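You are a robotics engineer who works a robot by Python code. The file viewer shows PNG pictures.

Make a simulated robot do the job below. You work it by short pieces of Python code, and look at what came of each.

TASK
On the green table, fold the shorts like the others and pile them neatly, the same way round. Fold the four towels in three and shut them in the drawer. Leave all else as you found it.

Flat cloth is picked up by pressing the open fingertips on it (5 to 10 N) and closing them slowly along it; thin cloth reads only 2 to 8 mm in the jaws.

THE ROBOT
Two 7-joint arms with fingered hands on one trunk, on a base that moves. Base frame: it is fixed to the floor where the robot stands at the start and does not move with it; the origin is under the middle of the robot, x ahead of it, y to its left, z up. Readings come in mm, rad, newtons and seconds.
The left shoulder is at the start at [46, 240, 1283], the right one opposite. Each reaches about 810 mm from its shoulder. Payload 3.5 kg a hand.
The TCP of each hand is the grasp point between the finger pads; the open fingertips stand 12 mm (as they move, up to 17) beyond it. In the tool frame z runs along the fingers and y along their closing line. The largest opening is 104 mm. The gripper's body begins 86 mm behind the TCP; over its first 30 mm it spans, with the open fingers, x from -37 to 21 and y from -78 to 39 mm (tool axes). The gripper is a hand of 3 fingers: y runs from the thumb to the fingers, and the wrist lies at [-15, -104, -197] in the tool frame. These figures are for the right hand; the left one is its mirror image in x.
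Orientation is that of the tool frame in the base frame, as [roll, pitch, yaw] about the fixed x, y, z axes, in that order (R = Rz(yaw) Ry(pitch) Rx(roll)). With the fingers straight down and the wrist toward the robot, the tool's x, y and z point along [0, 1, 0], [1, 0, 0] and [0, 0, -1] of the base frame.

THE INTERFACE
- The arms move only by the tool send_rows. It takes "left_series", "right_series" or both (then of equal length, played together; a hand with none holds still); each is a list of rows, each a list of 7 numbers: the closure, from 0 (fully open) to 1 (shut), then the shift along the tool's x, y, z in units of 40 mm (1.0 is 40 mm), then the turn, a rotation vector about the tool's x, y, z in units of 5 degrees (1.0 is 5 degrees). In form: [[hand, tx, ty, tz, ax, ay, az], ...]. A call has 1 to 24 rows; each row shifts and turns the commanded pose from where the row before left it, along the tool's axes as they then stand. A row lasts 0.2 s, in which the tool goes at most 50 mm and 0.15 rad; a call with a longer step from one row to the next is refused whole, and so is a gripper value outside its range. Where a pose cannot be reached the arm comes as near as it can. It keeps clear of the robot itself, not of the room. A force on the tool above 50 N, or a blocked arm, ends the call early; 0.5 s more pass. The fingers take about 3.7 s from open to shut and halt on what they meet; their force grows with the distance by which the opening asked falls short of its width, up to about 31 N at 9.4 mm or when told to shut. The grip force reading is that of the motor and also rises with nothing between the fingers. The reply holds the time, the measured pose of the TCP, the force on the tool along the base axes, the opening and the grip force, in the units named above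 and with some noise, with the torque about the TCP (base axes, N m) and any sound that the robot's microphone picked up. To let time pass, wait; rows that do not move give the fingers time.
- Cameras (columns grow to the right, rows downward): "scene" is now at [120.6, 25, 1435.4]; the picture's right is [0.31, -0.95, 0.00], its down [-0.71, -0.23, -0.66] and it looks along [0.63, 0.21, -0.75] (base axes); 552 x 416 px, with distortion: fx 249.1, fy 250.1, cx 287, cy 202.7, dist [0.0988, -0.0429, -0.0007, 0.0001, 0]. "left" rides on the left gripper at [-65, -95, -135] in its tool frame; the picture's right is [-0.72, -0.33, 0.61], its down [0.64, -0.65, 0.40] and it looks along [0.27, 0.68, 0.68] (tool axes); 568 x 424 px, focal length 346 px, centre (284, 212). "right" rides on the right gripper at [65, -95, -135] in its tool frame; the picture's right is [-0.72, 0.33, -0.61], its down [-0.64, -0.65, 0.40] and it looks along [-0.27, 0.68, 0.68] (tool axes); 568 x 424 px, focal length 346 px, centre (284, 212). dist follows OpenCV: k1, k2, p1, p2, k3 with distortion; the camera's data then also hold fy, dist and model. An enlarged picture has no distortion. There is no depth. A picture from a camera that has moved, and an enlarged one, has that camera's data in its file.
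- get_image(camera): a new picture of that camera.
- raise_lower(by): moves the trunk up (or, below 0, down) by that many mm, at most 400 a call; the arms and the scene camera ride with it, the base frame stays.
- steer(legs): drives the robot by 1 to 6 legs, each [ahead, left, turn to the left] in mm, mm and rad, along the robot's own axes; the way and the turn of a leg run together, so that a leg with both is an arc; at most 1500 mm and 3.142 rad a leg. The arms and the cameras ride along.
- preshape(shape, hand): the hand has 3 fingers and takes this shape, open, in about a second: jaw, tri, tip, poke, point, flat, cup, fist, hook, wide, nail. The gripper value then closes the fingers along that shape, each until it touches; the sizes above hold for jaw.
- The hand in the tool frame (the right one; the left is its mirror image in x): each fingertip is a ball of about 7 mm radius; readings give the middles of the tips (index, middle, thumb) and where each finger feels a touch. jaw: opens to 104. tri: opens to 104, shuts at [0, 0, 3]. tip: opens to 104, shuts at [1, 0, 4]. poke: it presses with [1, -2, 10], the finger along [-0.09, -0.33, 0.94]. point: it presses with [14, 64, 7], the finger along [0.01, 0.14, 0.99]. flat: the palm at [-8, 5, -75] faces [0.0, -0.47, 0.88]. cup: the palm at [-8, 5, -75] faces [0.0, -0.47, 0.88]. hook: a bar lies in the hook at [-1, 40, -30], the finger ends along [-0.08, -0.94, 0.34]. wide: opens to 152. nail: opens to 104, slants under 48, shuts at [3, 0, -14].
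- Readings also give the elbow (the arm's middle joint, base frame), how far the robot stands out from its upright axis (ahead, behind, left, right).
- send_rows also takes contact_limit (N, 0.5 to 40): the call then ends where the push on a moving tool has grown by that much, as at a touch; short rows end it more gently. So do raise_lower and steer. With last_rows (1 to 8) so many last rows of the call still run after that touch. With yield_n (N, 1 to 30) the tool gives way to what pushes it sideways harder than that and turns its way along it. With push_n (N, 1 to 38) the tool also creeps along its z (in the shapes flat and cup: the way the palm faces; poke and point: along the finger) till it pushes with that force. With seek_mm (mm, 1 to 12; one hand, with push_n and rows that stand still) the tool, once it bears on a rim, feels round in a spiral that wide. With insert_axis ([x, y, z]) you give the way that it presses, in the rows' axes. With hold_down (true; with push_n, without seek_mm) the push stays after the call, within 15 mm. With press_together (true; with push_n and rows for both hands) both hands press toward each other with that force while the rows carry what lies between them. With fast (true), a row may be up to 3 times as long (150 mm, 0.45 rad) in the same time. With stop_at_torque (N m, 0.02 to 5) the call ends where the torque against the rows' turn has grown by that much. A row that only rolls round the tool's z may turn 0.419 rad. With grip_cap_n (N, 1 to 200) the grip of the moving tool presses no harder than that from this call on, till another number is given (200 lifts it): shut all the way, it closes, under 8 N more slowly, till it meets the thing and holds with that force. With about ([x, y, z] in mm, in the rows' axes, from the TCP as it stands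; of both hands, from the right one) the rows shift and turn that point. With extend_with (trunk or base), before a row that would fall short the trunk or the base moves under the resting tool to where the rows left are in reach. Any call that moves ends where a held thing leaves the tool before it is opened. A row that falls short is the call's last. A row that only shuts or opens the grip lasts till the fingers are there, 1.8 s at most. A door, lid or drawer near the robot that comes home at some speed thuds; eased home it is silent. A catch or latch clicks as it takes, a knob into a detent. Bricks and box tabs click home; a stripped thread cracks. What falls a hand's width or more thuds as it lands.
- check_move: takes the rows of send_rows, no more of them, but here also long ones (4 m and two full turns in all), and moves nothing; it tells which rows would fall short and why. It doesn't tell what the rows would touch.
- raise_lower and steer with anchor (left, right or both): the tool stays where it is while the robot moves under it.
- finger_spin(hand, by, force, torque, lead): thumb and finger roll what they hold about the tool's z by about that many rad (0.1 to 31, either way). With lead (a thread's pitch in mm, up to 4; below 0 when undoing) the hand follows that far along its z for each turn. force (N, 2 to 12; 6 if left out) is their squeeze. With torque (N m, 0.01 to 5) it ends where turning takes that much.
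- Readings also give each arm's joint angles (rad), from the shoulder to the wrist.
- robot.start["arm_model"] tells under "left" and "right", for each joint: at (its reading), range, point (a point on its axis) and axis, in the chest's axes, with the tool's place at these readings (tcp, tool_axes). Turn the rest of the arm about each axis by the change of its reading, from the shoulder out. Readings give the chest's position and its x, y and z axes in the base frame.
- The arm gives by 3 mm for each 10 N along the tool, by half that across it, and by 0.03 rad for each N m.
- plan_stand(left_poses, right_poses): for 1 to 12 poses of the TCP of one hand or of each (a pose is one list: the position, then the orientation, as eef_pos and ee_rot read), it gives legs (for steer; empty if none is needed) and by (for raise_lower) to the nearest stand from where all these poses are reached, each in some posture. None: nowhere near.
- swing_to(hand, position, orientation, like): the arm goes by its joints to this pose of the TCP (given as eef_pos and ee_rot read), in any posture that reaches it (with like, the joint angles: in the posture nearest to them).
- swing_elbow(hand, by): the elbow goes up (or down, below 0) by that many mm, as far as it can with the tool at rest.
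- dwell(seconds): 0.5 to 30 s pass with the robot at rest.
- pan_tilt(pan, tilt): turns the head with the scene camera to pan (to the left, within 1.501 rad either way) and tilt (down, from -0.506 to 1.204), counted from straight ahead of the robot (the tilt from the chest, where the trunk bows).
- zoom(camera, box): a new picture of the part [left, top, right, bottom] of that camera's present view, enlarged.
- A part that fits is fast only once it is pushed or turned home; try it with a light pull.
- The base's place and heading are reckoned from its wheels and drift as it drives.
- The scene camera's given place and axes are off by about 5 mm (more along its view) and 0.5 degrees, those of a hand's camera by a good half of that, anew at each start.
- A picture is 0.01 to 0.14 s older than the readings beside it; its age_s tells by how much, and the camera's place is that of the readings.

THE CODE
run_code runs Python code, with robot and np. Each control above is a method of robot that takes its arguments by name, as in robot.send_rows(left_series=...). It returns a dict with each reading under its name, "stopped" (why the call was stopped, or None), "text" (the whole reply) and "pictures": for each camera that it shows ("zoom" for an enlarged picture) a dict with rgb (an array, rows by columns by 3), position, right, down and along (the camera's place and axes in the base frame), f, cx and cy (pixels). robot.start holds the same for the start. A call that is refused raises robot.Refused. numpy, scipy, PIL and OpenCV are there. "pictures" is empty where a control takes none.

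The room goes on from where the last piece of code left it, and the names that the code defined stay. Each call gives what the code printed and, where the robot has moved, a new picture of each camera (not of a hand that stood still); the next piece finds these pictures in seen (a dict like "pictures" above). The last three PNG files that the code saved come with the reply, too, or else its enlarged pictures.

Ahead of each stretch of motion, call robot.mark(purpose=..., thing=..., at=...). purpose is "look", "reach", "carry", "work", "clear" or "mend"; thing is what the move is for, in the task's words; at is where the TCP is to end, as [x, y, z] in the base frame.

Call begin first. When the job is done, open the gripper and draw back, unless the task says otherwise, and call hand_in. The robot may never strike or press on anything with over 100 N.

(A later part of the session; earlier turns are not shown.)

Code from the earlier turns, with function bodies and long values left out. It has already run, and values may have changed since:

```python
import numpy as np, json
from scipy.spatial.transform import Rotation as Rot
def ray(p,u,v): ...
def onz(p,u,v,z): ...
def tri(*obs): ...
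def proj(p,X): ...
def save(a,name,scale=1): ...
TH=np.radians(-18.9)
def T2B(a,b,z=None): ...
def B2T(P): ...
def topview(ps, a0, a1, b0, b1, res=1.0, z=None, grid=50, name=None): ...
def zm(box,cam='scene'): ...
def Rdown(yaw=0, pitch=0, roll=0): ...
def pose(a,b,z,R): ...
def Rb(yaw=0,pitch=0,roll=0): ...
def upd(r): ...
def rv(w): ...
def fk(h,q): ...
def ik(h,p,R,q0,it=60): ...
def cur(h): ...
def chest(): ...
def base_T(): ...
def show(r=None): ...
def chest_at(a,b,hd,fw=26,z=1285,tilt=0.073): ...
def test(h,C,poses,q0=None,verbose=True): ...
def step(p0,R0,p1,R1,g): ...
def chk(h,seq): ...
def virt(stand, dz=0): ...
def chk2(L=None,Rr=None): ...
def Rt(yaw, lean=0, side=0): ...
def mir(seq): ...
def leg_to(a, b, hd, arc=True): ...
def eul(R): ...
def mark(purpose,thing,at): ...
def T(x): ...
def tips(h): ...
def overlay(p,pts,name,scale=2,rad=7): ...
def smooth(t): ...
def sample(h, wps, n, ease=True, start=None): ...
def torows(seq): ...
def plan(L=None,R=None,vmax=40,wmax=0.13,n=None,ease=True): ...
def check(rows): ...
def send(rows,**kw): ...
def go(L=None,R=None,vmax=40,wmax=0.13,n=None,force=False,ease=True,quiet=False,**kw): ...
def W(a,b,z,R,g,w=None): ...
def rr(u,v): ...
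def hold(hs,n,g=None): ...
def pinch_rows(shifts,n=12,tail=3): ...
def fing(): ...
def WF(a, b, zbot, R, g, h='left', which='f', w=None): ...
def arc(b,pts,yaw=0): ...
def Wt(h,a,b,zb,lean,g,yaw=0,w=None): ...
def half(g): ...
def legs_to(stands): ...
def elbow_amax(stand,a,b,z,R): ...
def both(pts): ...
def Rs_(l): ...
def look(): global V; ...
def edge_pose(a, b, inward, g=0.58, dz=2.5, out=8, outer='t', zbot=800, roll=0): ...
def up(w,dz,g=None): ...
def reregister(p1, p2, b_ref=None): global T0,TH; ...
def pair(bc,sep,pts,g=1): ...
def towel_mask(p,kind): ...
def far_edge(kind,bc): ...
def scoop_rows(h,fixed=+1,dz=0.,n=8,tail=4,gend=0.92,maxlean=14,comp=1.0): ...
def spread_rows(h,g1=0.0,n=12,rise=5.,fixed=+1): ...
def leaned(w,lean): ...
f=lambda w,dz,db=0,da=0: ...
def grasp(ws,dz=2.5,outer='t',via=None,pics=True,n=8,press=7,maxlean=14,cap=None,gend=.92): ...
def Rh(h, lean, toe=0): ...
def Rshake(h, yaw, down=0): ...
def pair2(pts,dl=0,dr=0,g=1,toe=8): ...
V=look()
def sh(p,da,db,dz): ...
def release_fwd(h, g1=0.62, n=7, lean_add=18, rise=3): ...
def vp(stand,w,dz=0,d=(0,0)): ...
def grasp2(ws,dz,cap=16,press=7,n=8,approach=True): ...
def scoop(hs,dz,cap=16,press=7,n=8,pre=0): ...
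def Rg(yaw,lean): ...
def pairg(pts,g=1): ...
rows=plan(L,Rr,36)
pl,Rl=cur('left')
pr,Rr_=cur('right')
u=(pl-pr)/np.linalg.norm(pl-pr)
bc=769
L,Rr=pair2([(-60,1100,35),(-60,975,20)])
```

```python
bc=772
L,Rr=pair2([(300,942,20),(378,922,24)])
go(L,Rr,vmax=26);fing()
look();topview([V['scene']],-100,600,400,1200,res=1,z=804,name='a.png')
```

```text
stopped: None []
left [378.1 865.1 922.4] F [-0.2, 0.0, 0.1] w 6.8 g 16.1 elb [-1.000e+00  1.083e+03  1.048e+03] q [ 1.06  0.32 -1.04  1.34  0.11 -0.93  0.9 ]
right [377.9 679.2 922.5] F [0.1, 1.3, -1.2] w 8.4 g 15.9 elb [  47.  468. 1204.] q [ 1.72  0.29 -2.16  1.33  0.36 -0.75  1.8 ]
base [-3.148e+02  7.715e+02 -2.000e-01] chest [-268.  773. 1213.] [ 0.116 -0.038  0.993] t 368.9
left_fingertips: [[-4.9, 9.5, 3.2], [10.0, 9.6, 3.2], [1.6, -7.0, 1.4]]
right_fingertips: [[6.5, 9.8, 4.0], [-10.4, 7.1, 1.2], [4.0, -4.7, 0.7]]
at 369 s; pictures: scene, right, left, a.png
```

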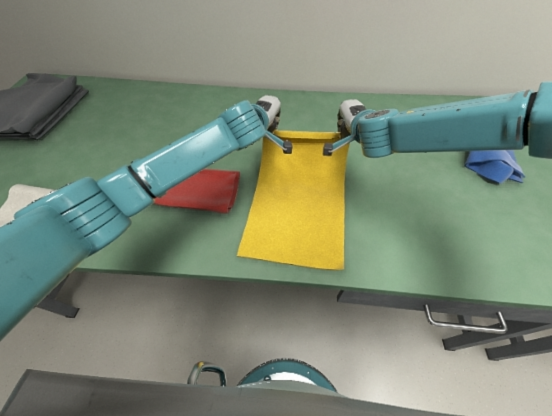

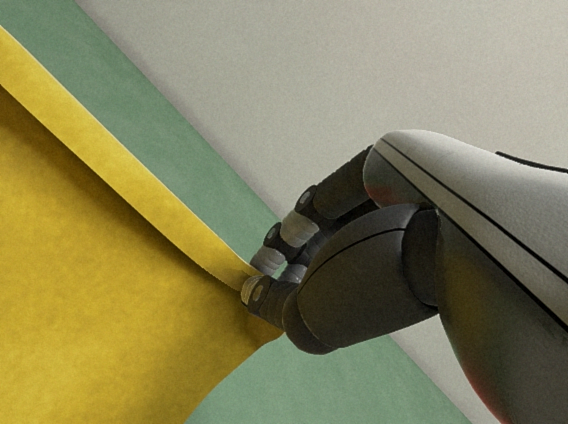

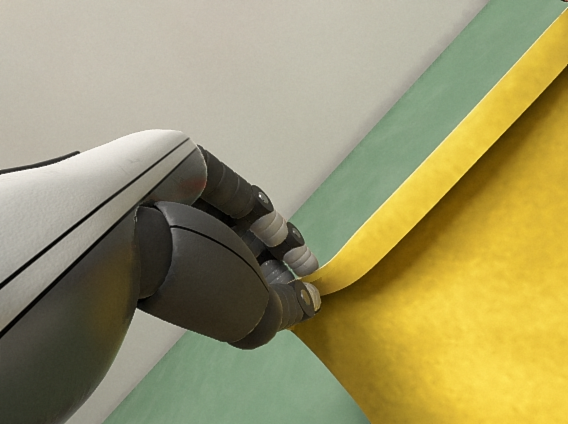

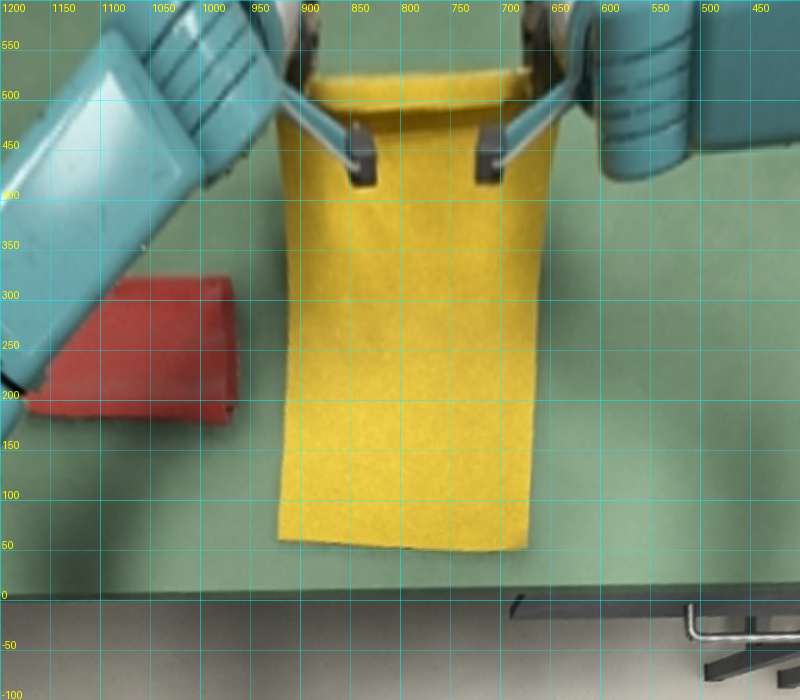

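```python
ws={'left':edge_pose(57,890,-2,g=.58,dz=2),'right':edge_pose(48,693,-2,g=.58,dz=2)}
print(chk2([up(ws['left'],50)[:2],ws['left'][:2]],[up(ws['right'],50)[:2],ws['right'][:2]]))
L,Rr=pairg([(338,774,89,915,186,22,8),(300,776,88,888,186,20,8),(262,777,87.6,855,186,18,8),(237,779,87.6,828,186,16,8)])
mark('work','yellow towel',L[-1][0])
go(L,Rr,vmax=22)
look();topview([V['scene']],-50,500,500,1100,res=.7,z=806,name='a.png')
save(V['left']['rgb'],'b.png',1.5);save(V['right']['rgb'],'c.png',1.5)
```

```text
every row is in reach
stopped: None []
left [240.8 871.  828.6] F [0.1, -0.3, 0.8] w 6.8 g 16.1 elb [ -72. 1135.  997.] q [ 0.76  0.5  -1.1   1.74  0.01 -1.07  1.02]
right [232.8 686.  828.1] F [1.0, 0.7, -0.4] w 8.4 g 15.6 elb [  34.  440. 1152.] q [ 1.54  0.38 -2.15  1.74  0.21 -1.13  1.95]
base [-3.147e+02  7.715e+02 -2.000e-01] chest [-268.  773. 1214.] [ 0.116 -0.037  0.993] t 371.7
at 372 s; pictures: scene, right, left, a.png, b.png, c.png
```

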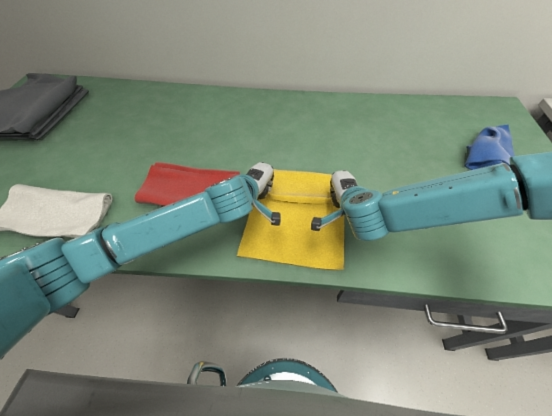

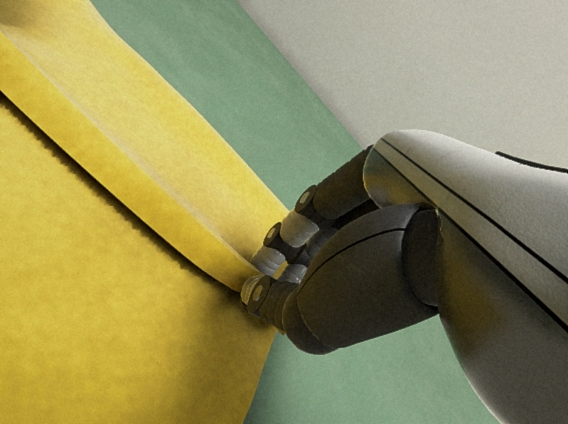

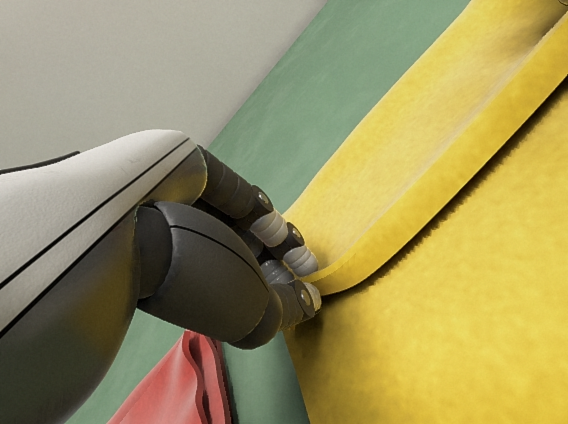

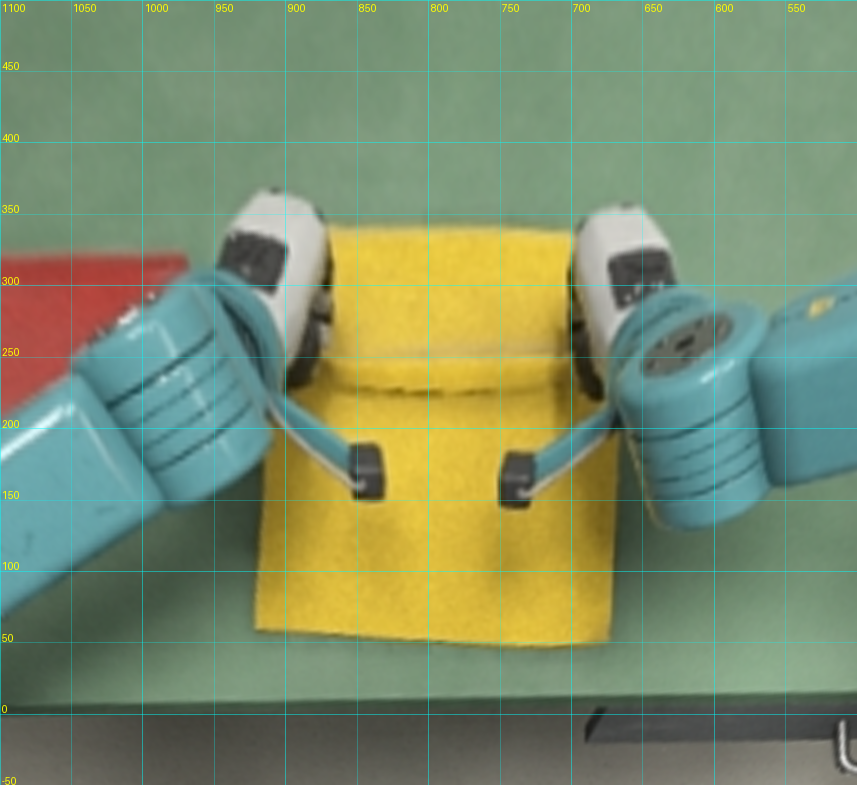

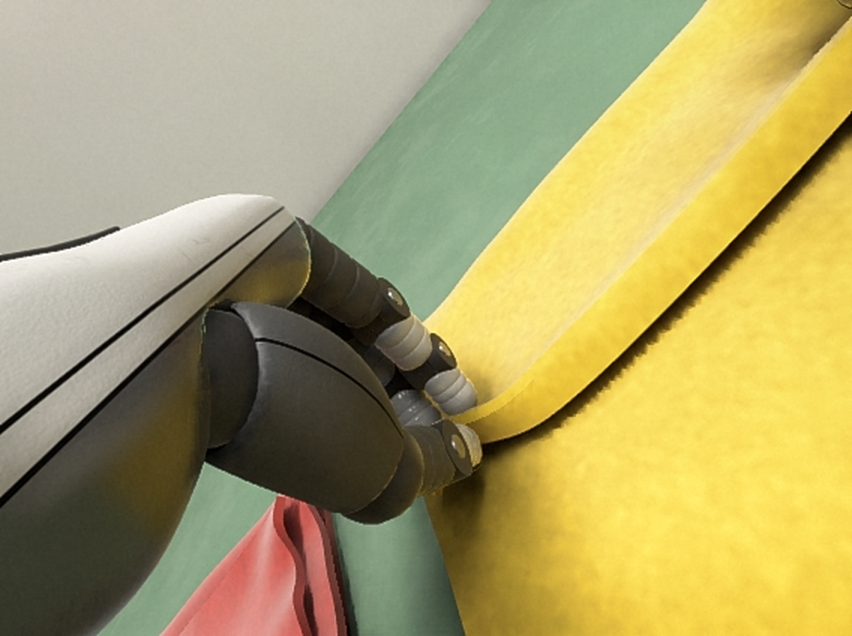

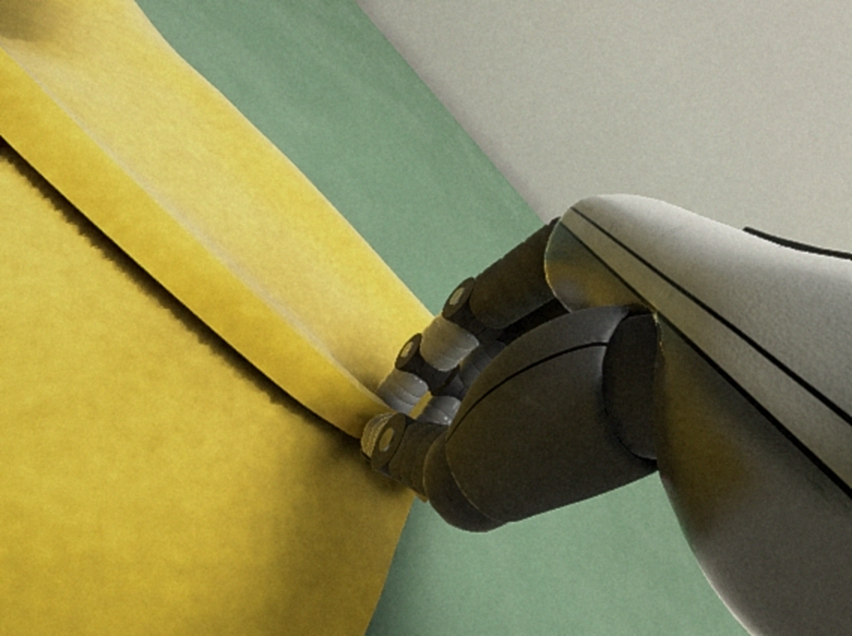

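```python
mark('clear','yellow towel',T2B(210,872,860))
pl,Rl=cur('left');pr,Rr_=cur('right')
def relrows(p,R): return torows([(p,R,1),(sh(p,-4,0,1),R,1),(sh(p,-8,0,2),R,1)]+[(sh(p,-8-.5*i,0,2+1.2*i),R,1-.34*i/6) for i in range(1,7)])
send({'left':relrows(pl,Rl),'right':relrows(pr,Rr_)})
go([W(215,873,858,Rh('left',14,6),.6),up(ws['left'],50)],[W(207,688,858,Rh('right',14,6),.6),up(ws['right'],50)],vmax=30)
look();topview([V['scene']],-50,500,500,1100,res=.7,z=806,name='a.png')
topview([V['left']],0,400,600,1000,res=.5,z=804,name='b.png');topview([V['right']],0,400,600,1000,res=.5,z=804,name='c.png')
```

```text
stopped: None []
left [ 78.1 889.5 863.5] F [0.0, -0.3, 0.1] w 42.2 g 0.1 elb [-115. 1167.  987.] q [ 0.6   0.62 -1.08  2.32  0.1  -1.66  1.16]
right [ 70.  691.4 864.2] F [0.4, -0.2, 0.2] w 41.0 g 0.1 elb [  32.  432. 1163.] q [ 1.57  0.42 -2.08  2.27  0.49 -1.55  2.11]
base [-3.148e+02  7.715e+02 -2.000e-01] chest [-268.  773. 1214.] [ 0.115 -0.038  0.993] t 375.4
at 375 s; pictures: scene, right, left, a.png, b.png, c.png
```

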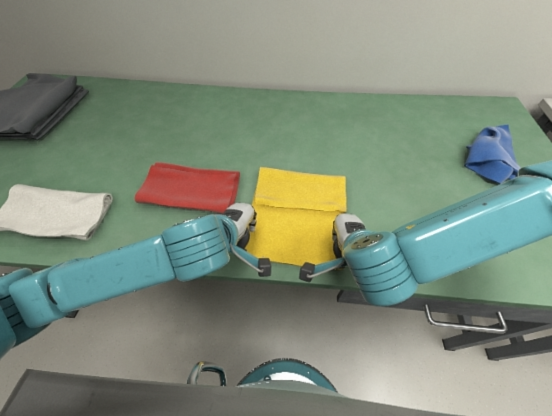

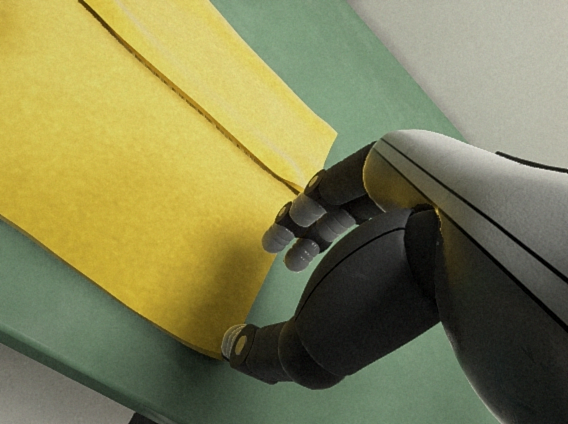

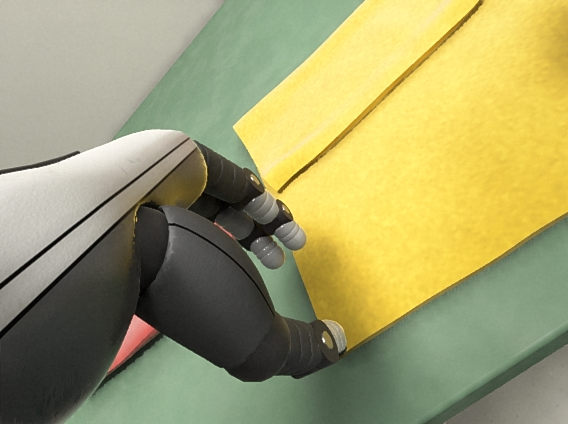

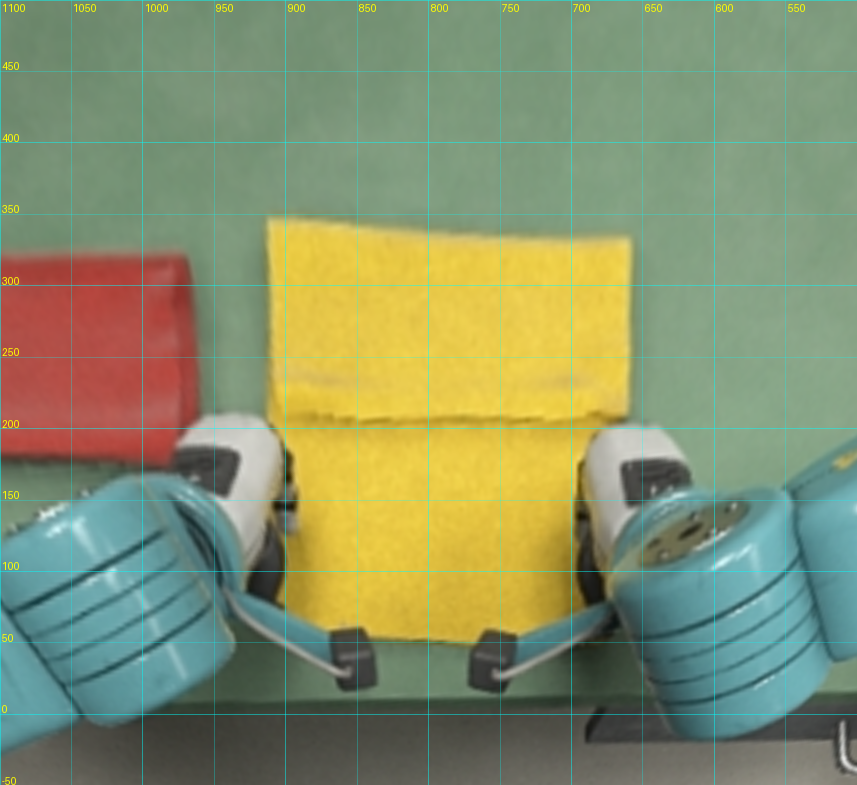

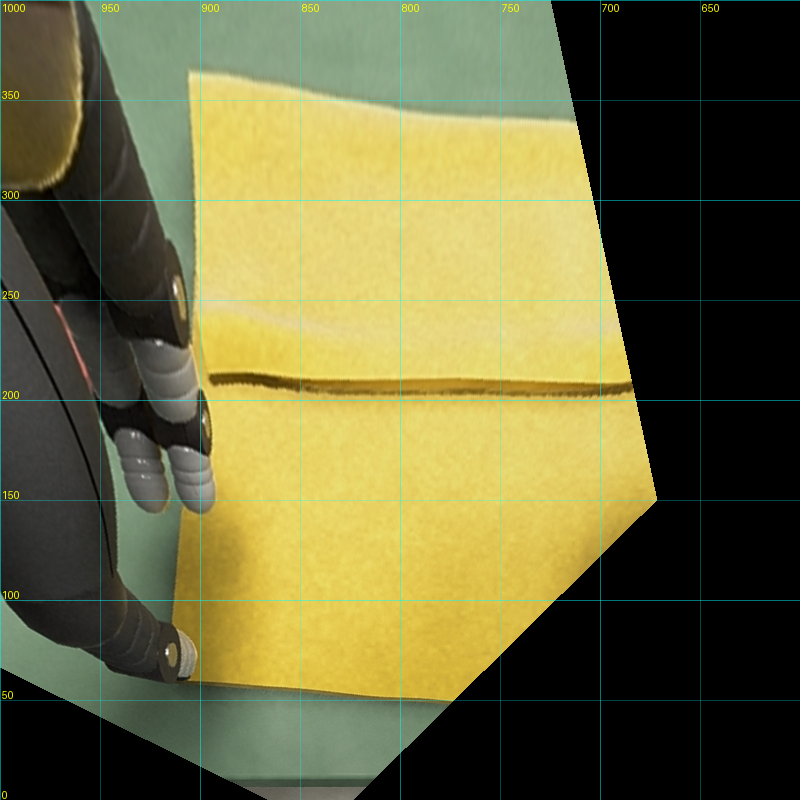

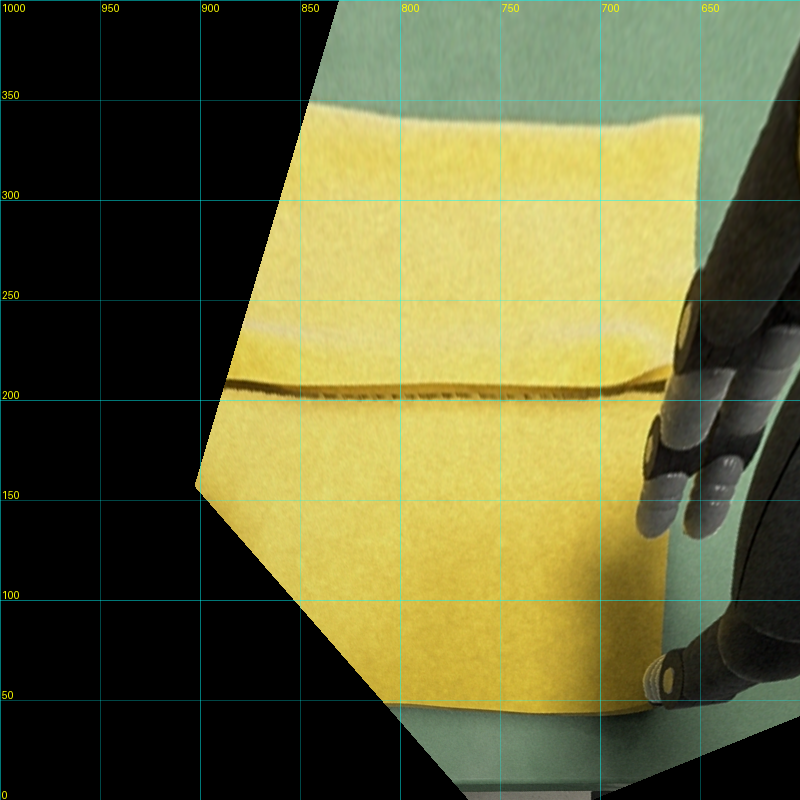

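```python
ws={'left':edge_pose(58,889,-3,g=.58,dz=2),'right':edge_pose(44,694,-2,g=.58,dz=2)}
mark('reach','yellow towel',ws['left'][0])
grasp2(ws,2)
scoop(['left','right'],2)
```

```text
[] [array([ 80.3, 887.9, 813.4]), array([ 65.8, 693.4, 813.7])] [array([ 79.7, 887.9, 813.5]), array([ 65.7, 693.2, 813.5])]
stopped: None []
left [ 97.8 886.1 813.5] F [-1.1, 0.1, 7.4] w 10.6 g 15.8 elb [-130. 1165.  978.] q [ 0.54  0.61 -1.12  2.15 -0.02 -1.44  1.17]
right [ 83.5 694.2 812.8] F [-0.5, 0.4, 7.1] w 11.0 g 16.1 elb [  29.  444. 1130.] q [ 1.46  0.37 -2.16  2.11  0.33 -1.5   2.14]
base [-3.147e+02  7.715e+02 -2.000e-01] chest [-269.  773. 1214.] [ 0.114 -0.037  0.993] t 380.8
left_fingertips: [[-6.0, 11.9, 4.5], [11.4, 11.2, 2.9], [-1.0, -5.0, -0.2]]
right_fingertips: [[5.4, 10.3, 3.3], [-10.5, 9.8, 1.9], [1.6, -5.6, 0.9]]
at 381 s; pictures: scene, right, left, b.png, c.png
```

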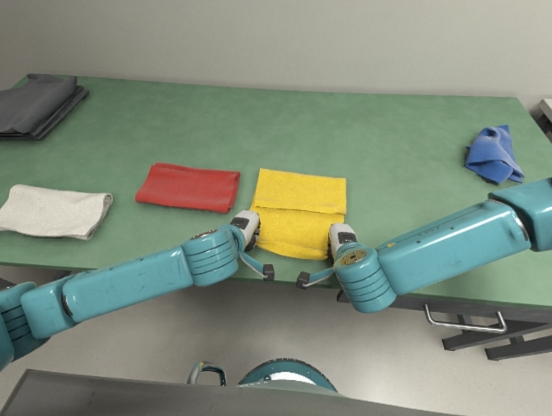

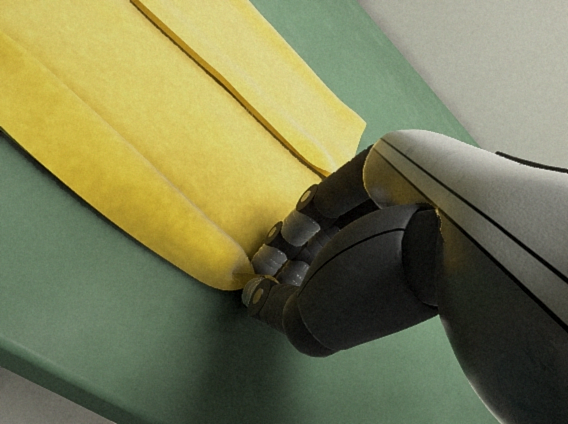

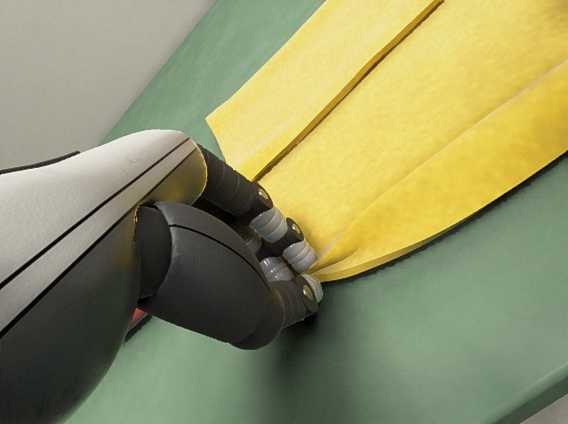

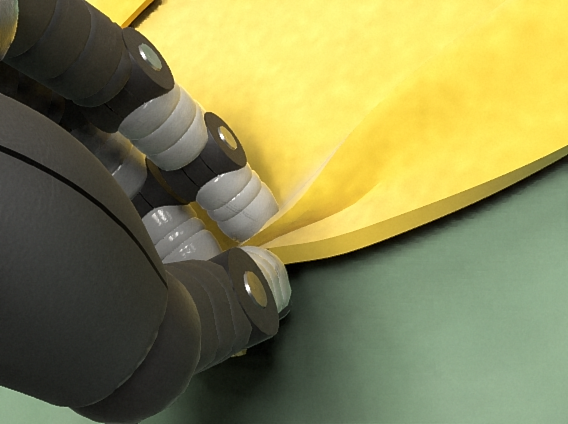

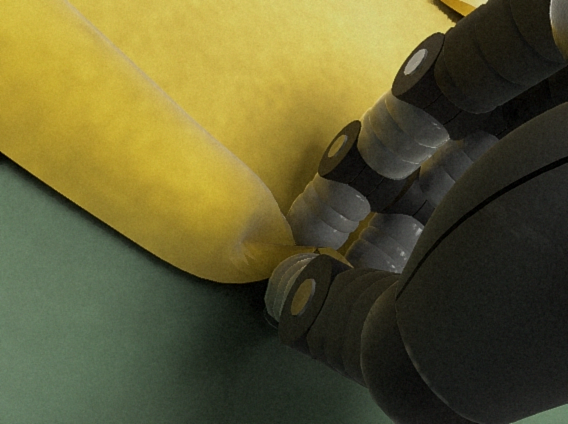

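```python
def arc_fold(h,a0,b0,a1,b1,yaw,zend=835):
    r=(a1-a0)/2;c=(a0+a1)/2;out=[]
    for t,z,l in [(-.86,36,0),(-.34,70,0),(.28,78,-4),(.76,49,-9),(1,zend-813,-12)]:
        out.append(W(c+t*r,b0+(b1-b0)*(t+1)/2,813+(z*r/90 if t<1 else z),Rg(yaw,l),1))
    return out
L=arc_fold('left',98,887,283,876,-3);Rr=arc_fold('right',83.5,694,275,681,-3)
mark('work','yellow towel',L[-1][0])
go(L,Rr,vmax=22)
look();topview([V['scene']],-50,500,500,1100,res=.7,z=812,name='a.png')
save(V['left']['rgb'],'b.png',1.5);save(V['right']['rgb'],'c.png',1.5)
```

```text
stopped: None []
left [283.6 876.8 830.9] F [-1.3, -0.7, 0.6] w 9.5 g 16.4 elb [  -3. 1058. 1038.] q [ 1.02  0.23 -0.93  1.18  0.53 -1.32  0.66]
right [275.4 680.3 831.6] F [0.5, -0.1, 1.0] w 5.7 g 16.4 elb [  44.  475. 1158.] q [ 1.54  0.28 -1.92  1.22  1.12 -0.96  1.24]
base [-3.147e+02  7.715e+02 -2.000e-01] chest [-268.  773. 1214.] [ 0.115 -0.038  0.993] t 384.5
at 385 s; pictures: scene, right, left, a.png, b.png, c.png
```

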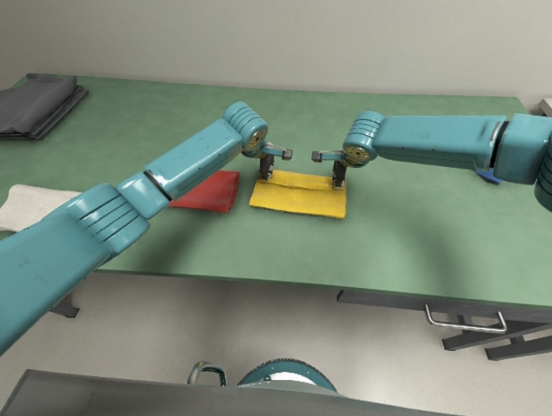

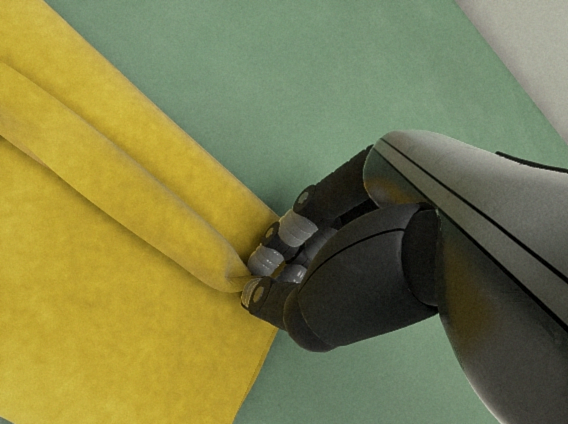

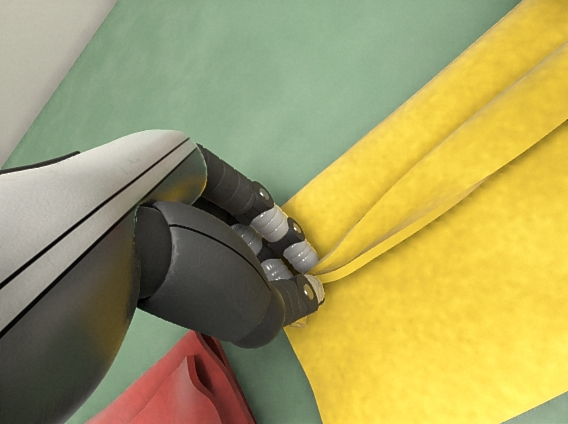

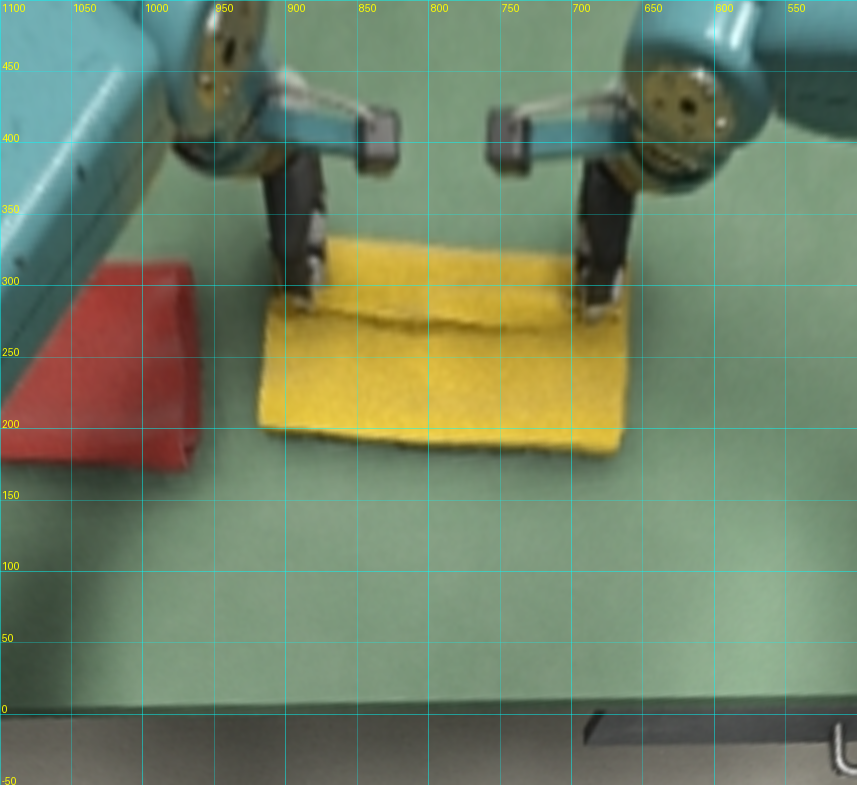

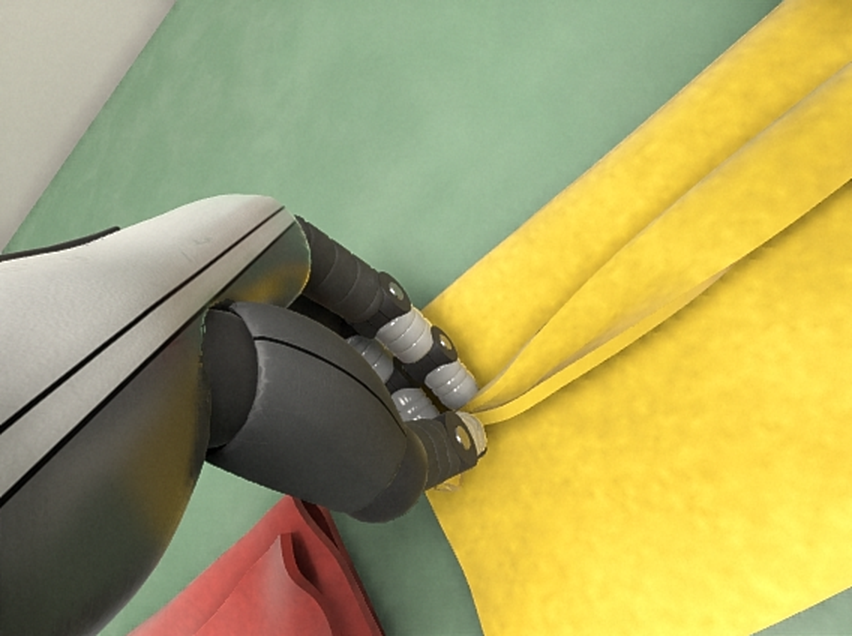

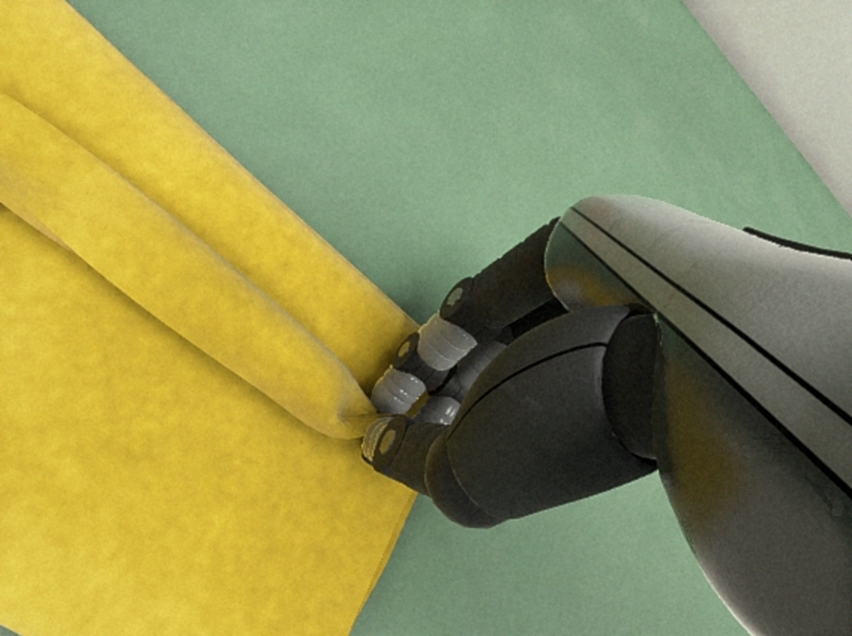

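```python
mark('clear','yellow towel',cur('left')[0])
show(send({h:release_fwd(h,g1=.5,n=9,lean_add=20,rise=4) for h in('left','right')}))
look();topview([V['scene']],-50,500,500,1100,res=.7,z=812,name='a.png')
save(V['left']['rgb'],'b.png',1.5);save(V['right']['rgb'],'c.png',1.5)
```

```text
stopped: None []
left [305.8 875.1 840.8] F [-0.6, -0.3, 0.1] w 48.6 g 0.0 elb [ -30. 1084. 1013.] q [ 0.9   0.32 -0.96  1.41  0.22 -1.13  0.86]
right [298.1 678.8 842.9] F [-0.1, 0.3, -0.3] w 49.8 g 0.1 elb [  41.  461. 1158.] q [ 1.55  0.32 -2.01  1.42  0.59 -0.97  1.69]
base [-3.147e+02  7.715e+02 -2.000e-01] chest [-268.  773. 1214.] [ 0.115 -0.037  0.993] t 386.8
at 387 s; pictures: scene, right, left, a.png, b.png, c.png
```

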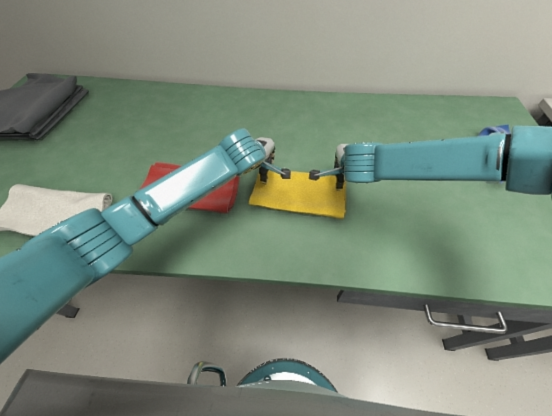

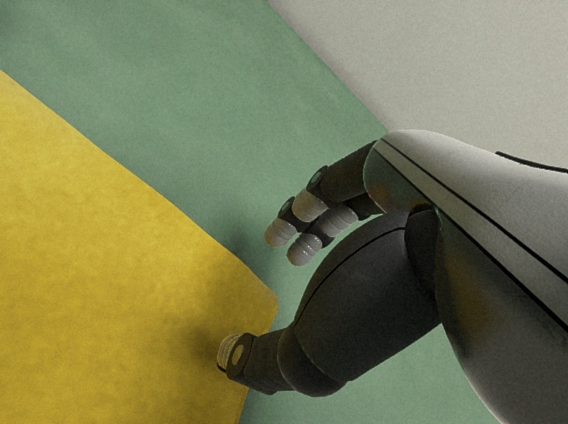

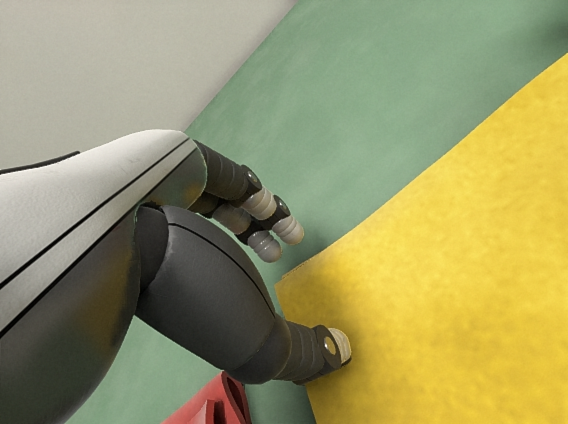

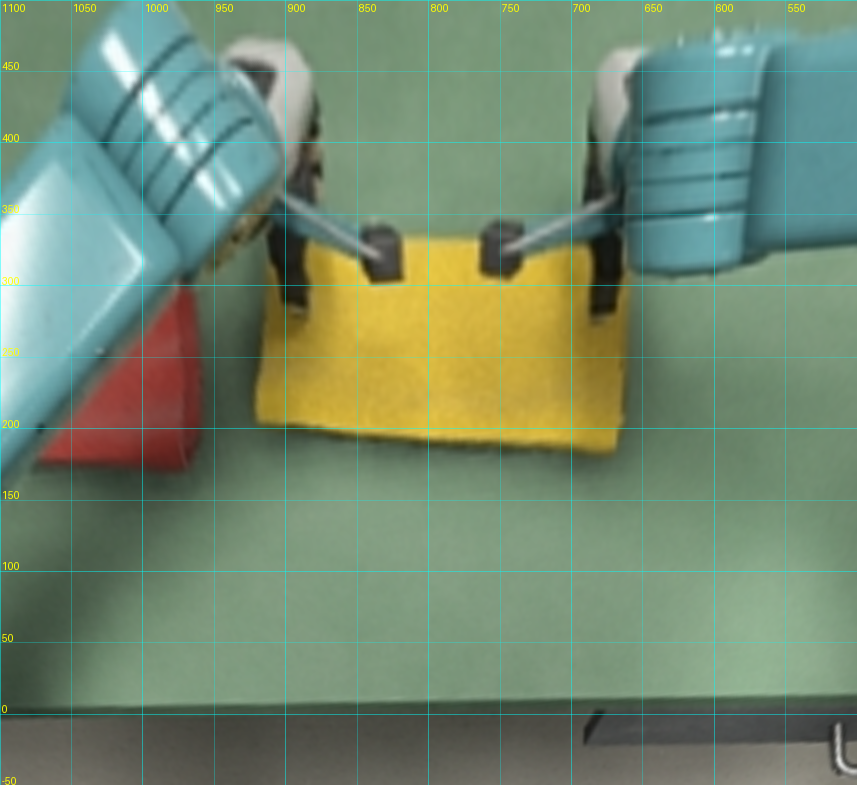

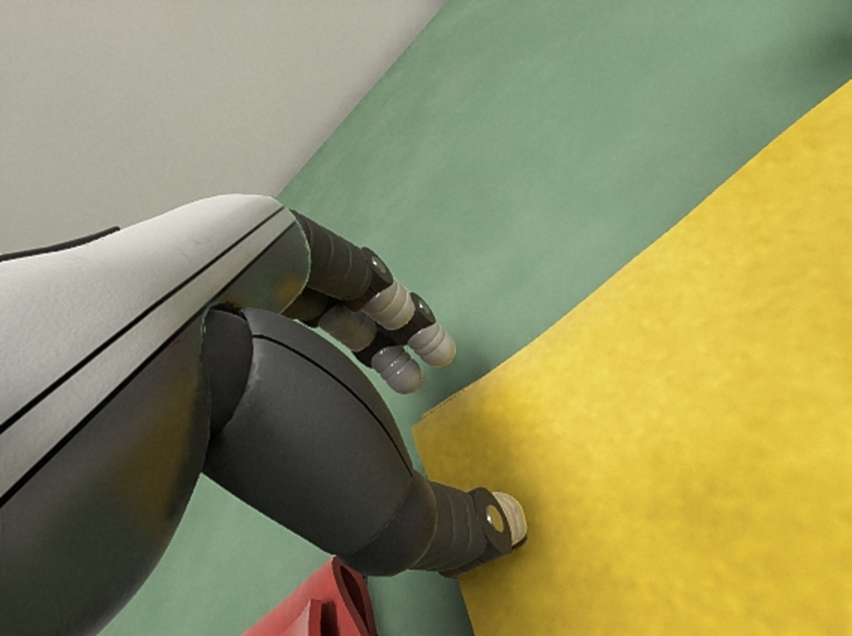

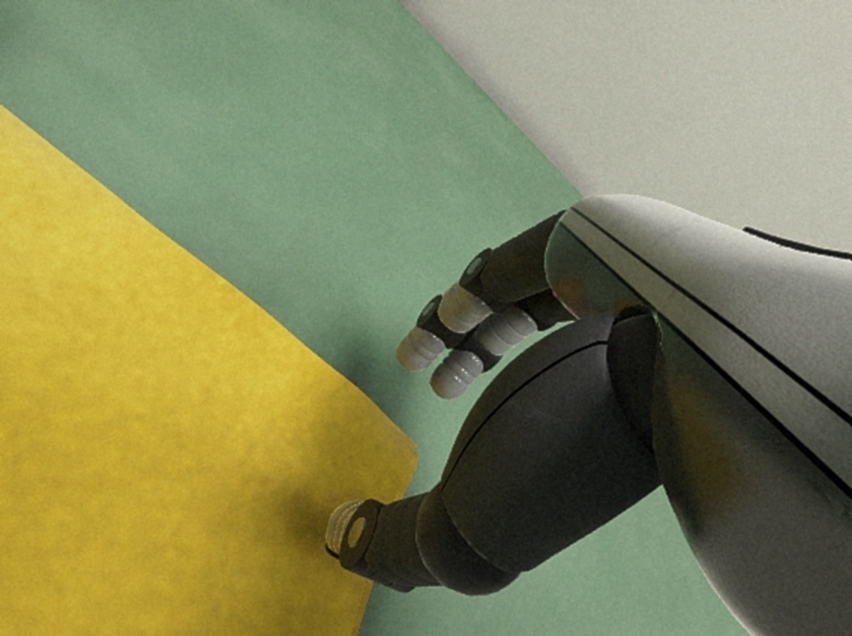

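```python
mark('clear','yellow towel',T2B(150,940,950))
go([W(300,880,880,Rg(-3,9),.5),W(150,940,950,Rt(0,15),.55)],[W(292,672,880,Rg(-3,9),.5),W(150,610,950,Rt(0,15),.55)],vmax=40)
look();save(zm([220,140,380,240])['rgb'],'a.png',1.5)
ZB1=zm([450,110,540,195]);save(ZB1['rgb'],'b.png',2)
topview([V['scene']],-50,700,0,1100,res=1,z=806,name='c.png')
```

```text
stopped: None []
left [150.2 940.  950.2] F [0.2, -0.2, 0.1] w 46.4 g 0.1 elb [-105. 1198. 1019.] q [ 0.68  0.74 -0.87  2.38  0.14 -1.59  1.08]
right [149.6 610.2 949.2] F [0.7, 0.4, -0.6] w 47.5 g 0.0 elb [ -20.  334. 1215.] q [ 1.77  0.79 -2.08  2.37  0.34 -1.39  1.88]
base [-3.148e+02  7.715e+02 -2.000e-01] chest [-268.  773. 1214.] [ 0.115 -0.037  0.993] t 388.9
at 389 s; pictures: scene, right, left, a.png, b.png, c.png
```

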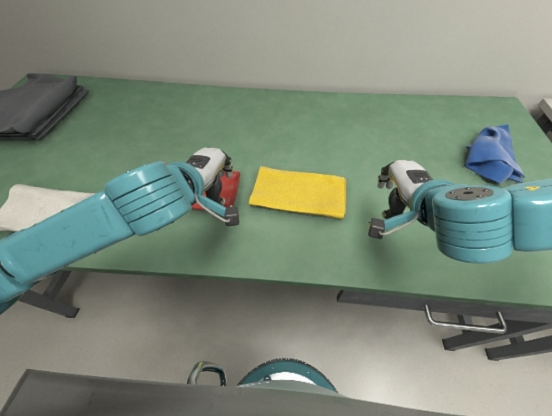

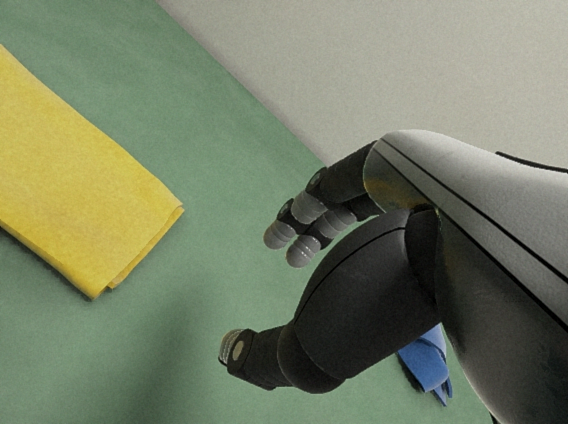

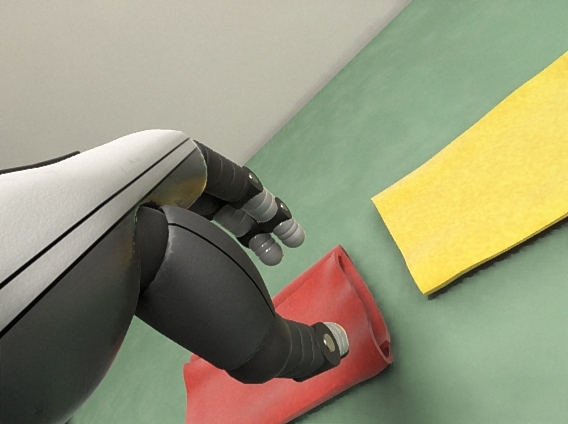

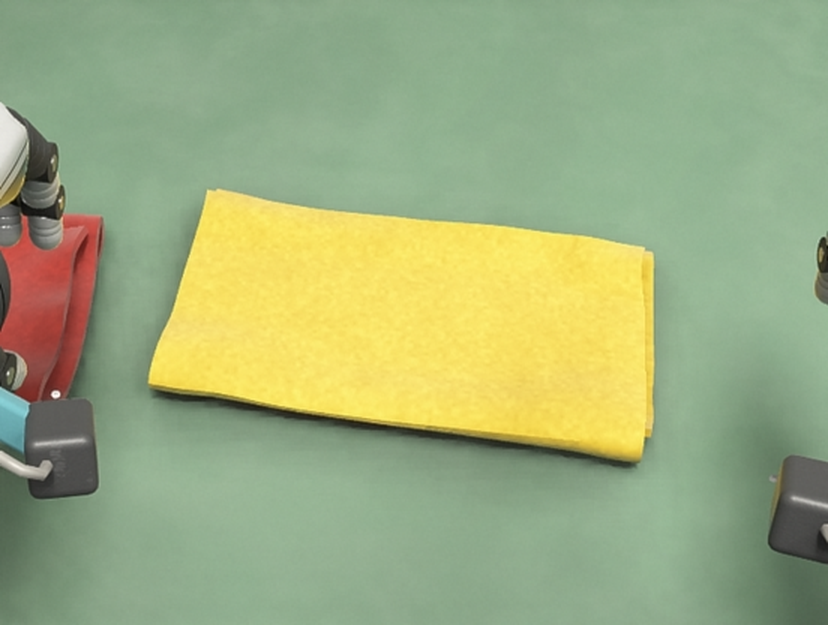

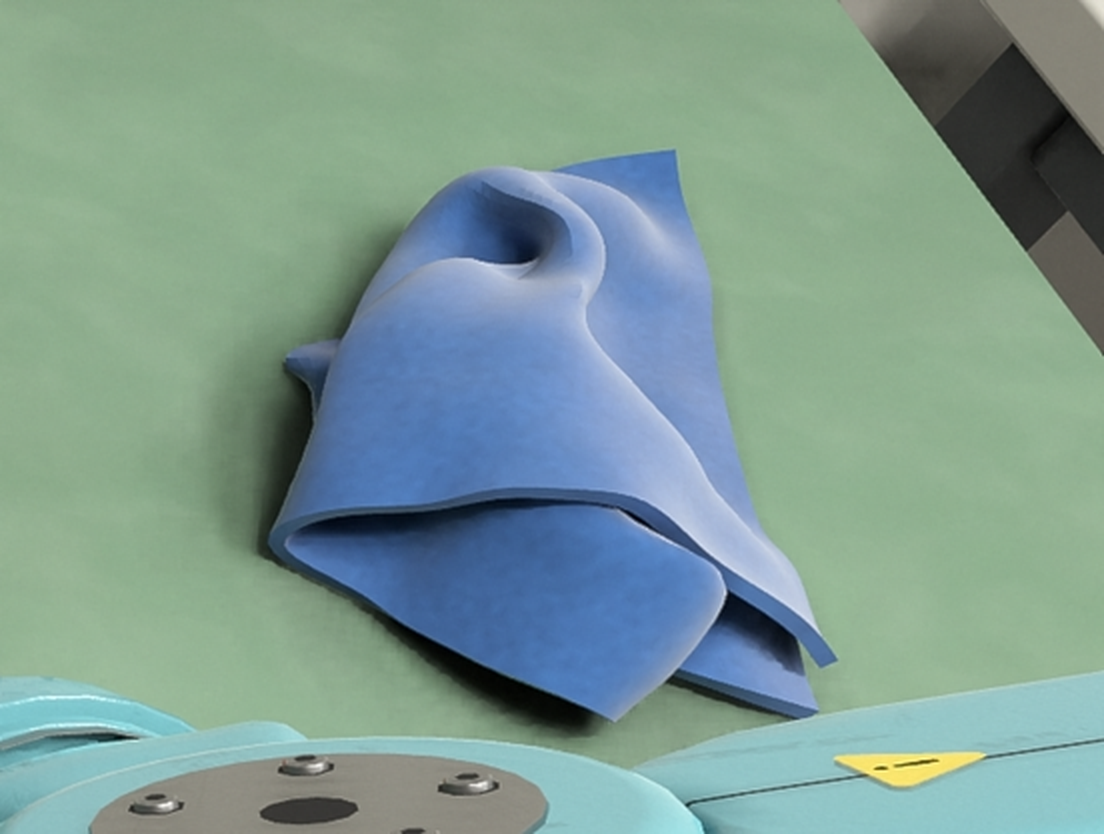

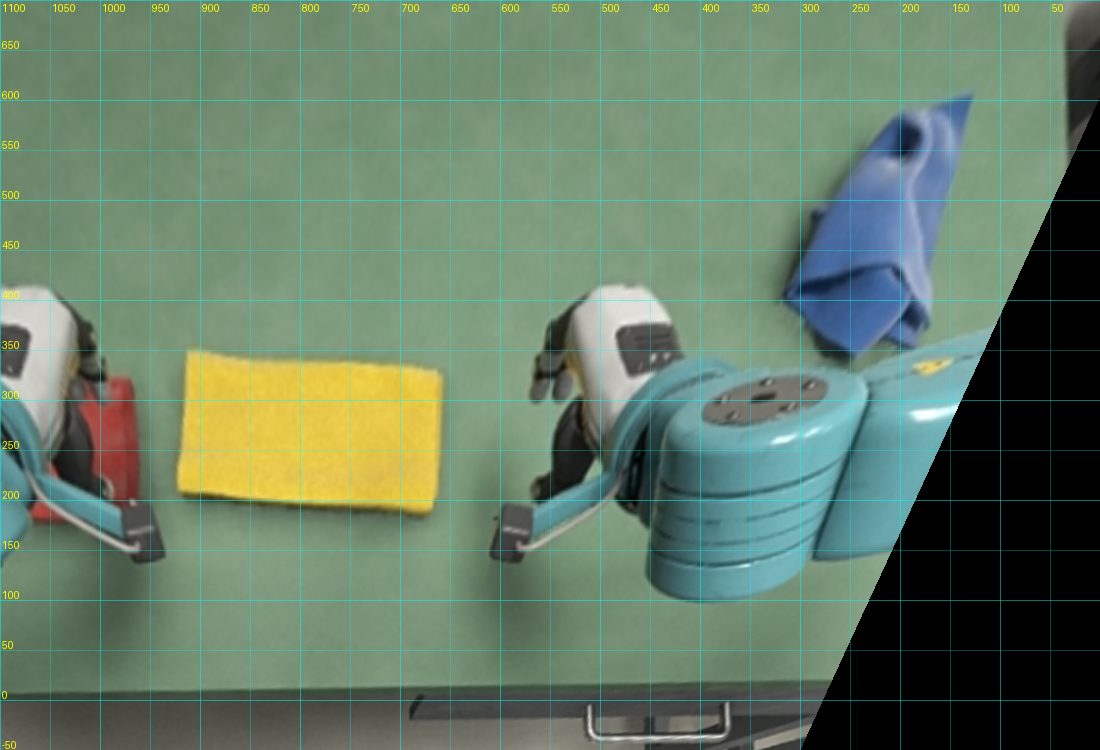

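```python
mark('reach','blue towel',T2B(190,200,950))
show(robot.steer(legs=[leg_to(-285,350,0)]))
look();save(V['scene']['rgb'],'a.png',2)
topview([V['scene']],-50,700,-50,800,res=1,z=804,name='c.png')
```

```text
stopped: None []
left [183.9 516.6 950. ] F [-0.3, -0.3, 0.8] w 46.4 g 0.0 elb [ -73.  772. 1019.] q [ 0.68  0.74 -0.87  2.38  0.14 -1.59  1.07]
right [186.  186.1 949.5] F [0.3, 0.8, -0.8] w 47.5 g 0.0 elb [  18.  -91. 1215.] q [ 1.77  0.79 -2.07  2.37  0.34 -1.39  1.87]
base [-280.7  345.2    0.5] chest [-233.  346. 1214.] [ 0.116 -0.036  0.993] t 391.6
at 392 s; pictures: scene, right, left, a.png, c.png
```

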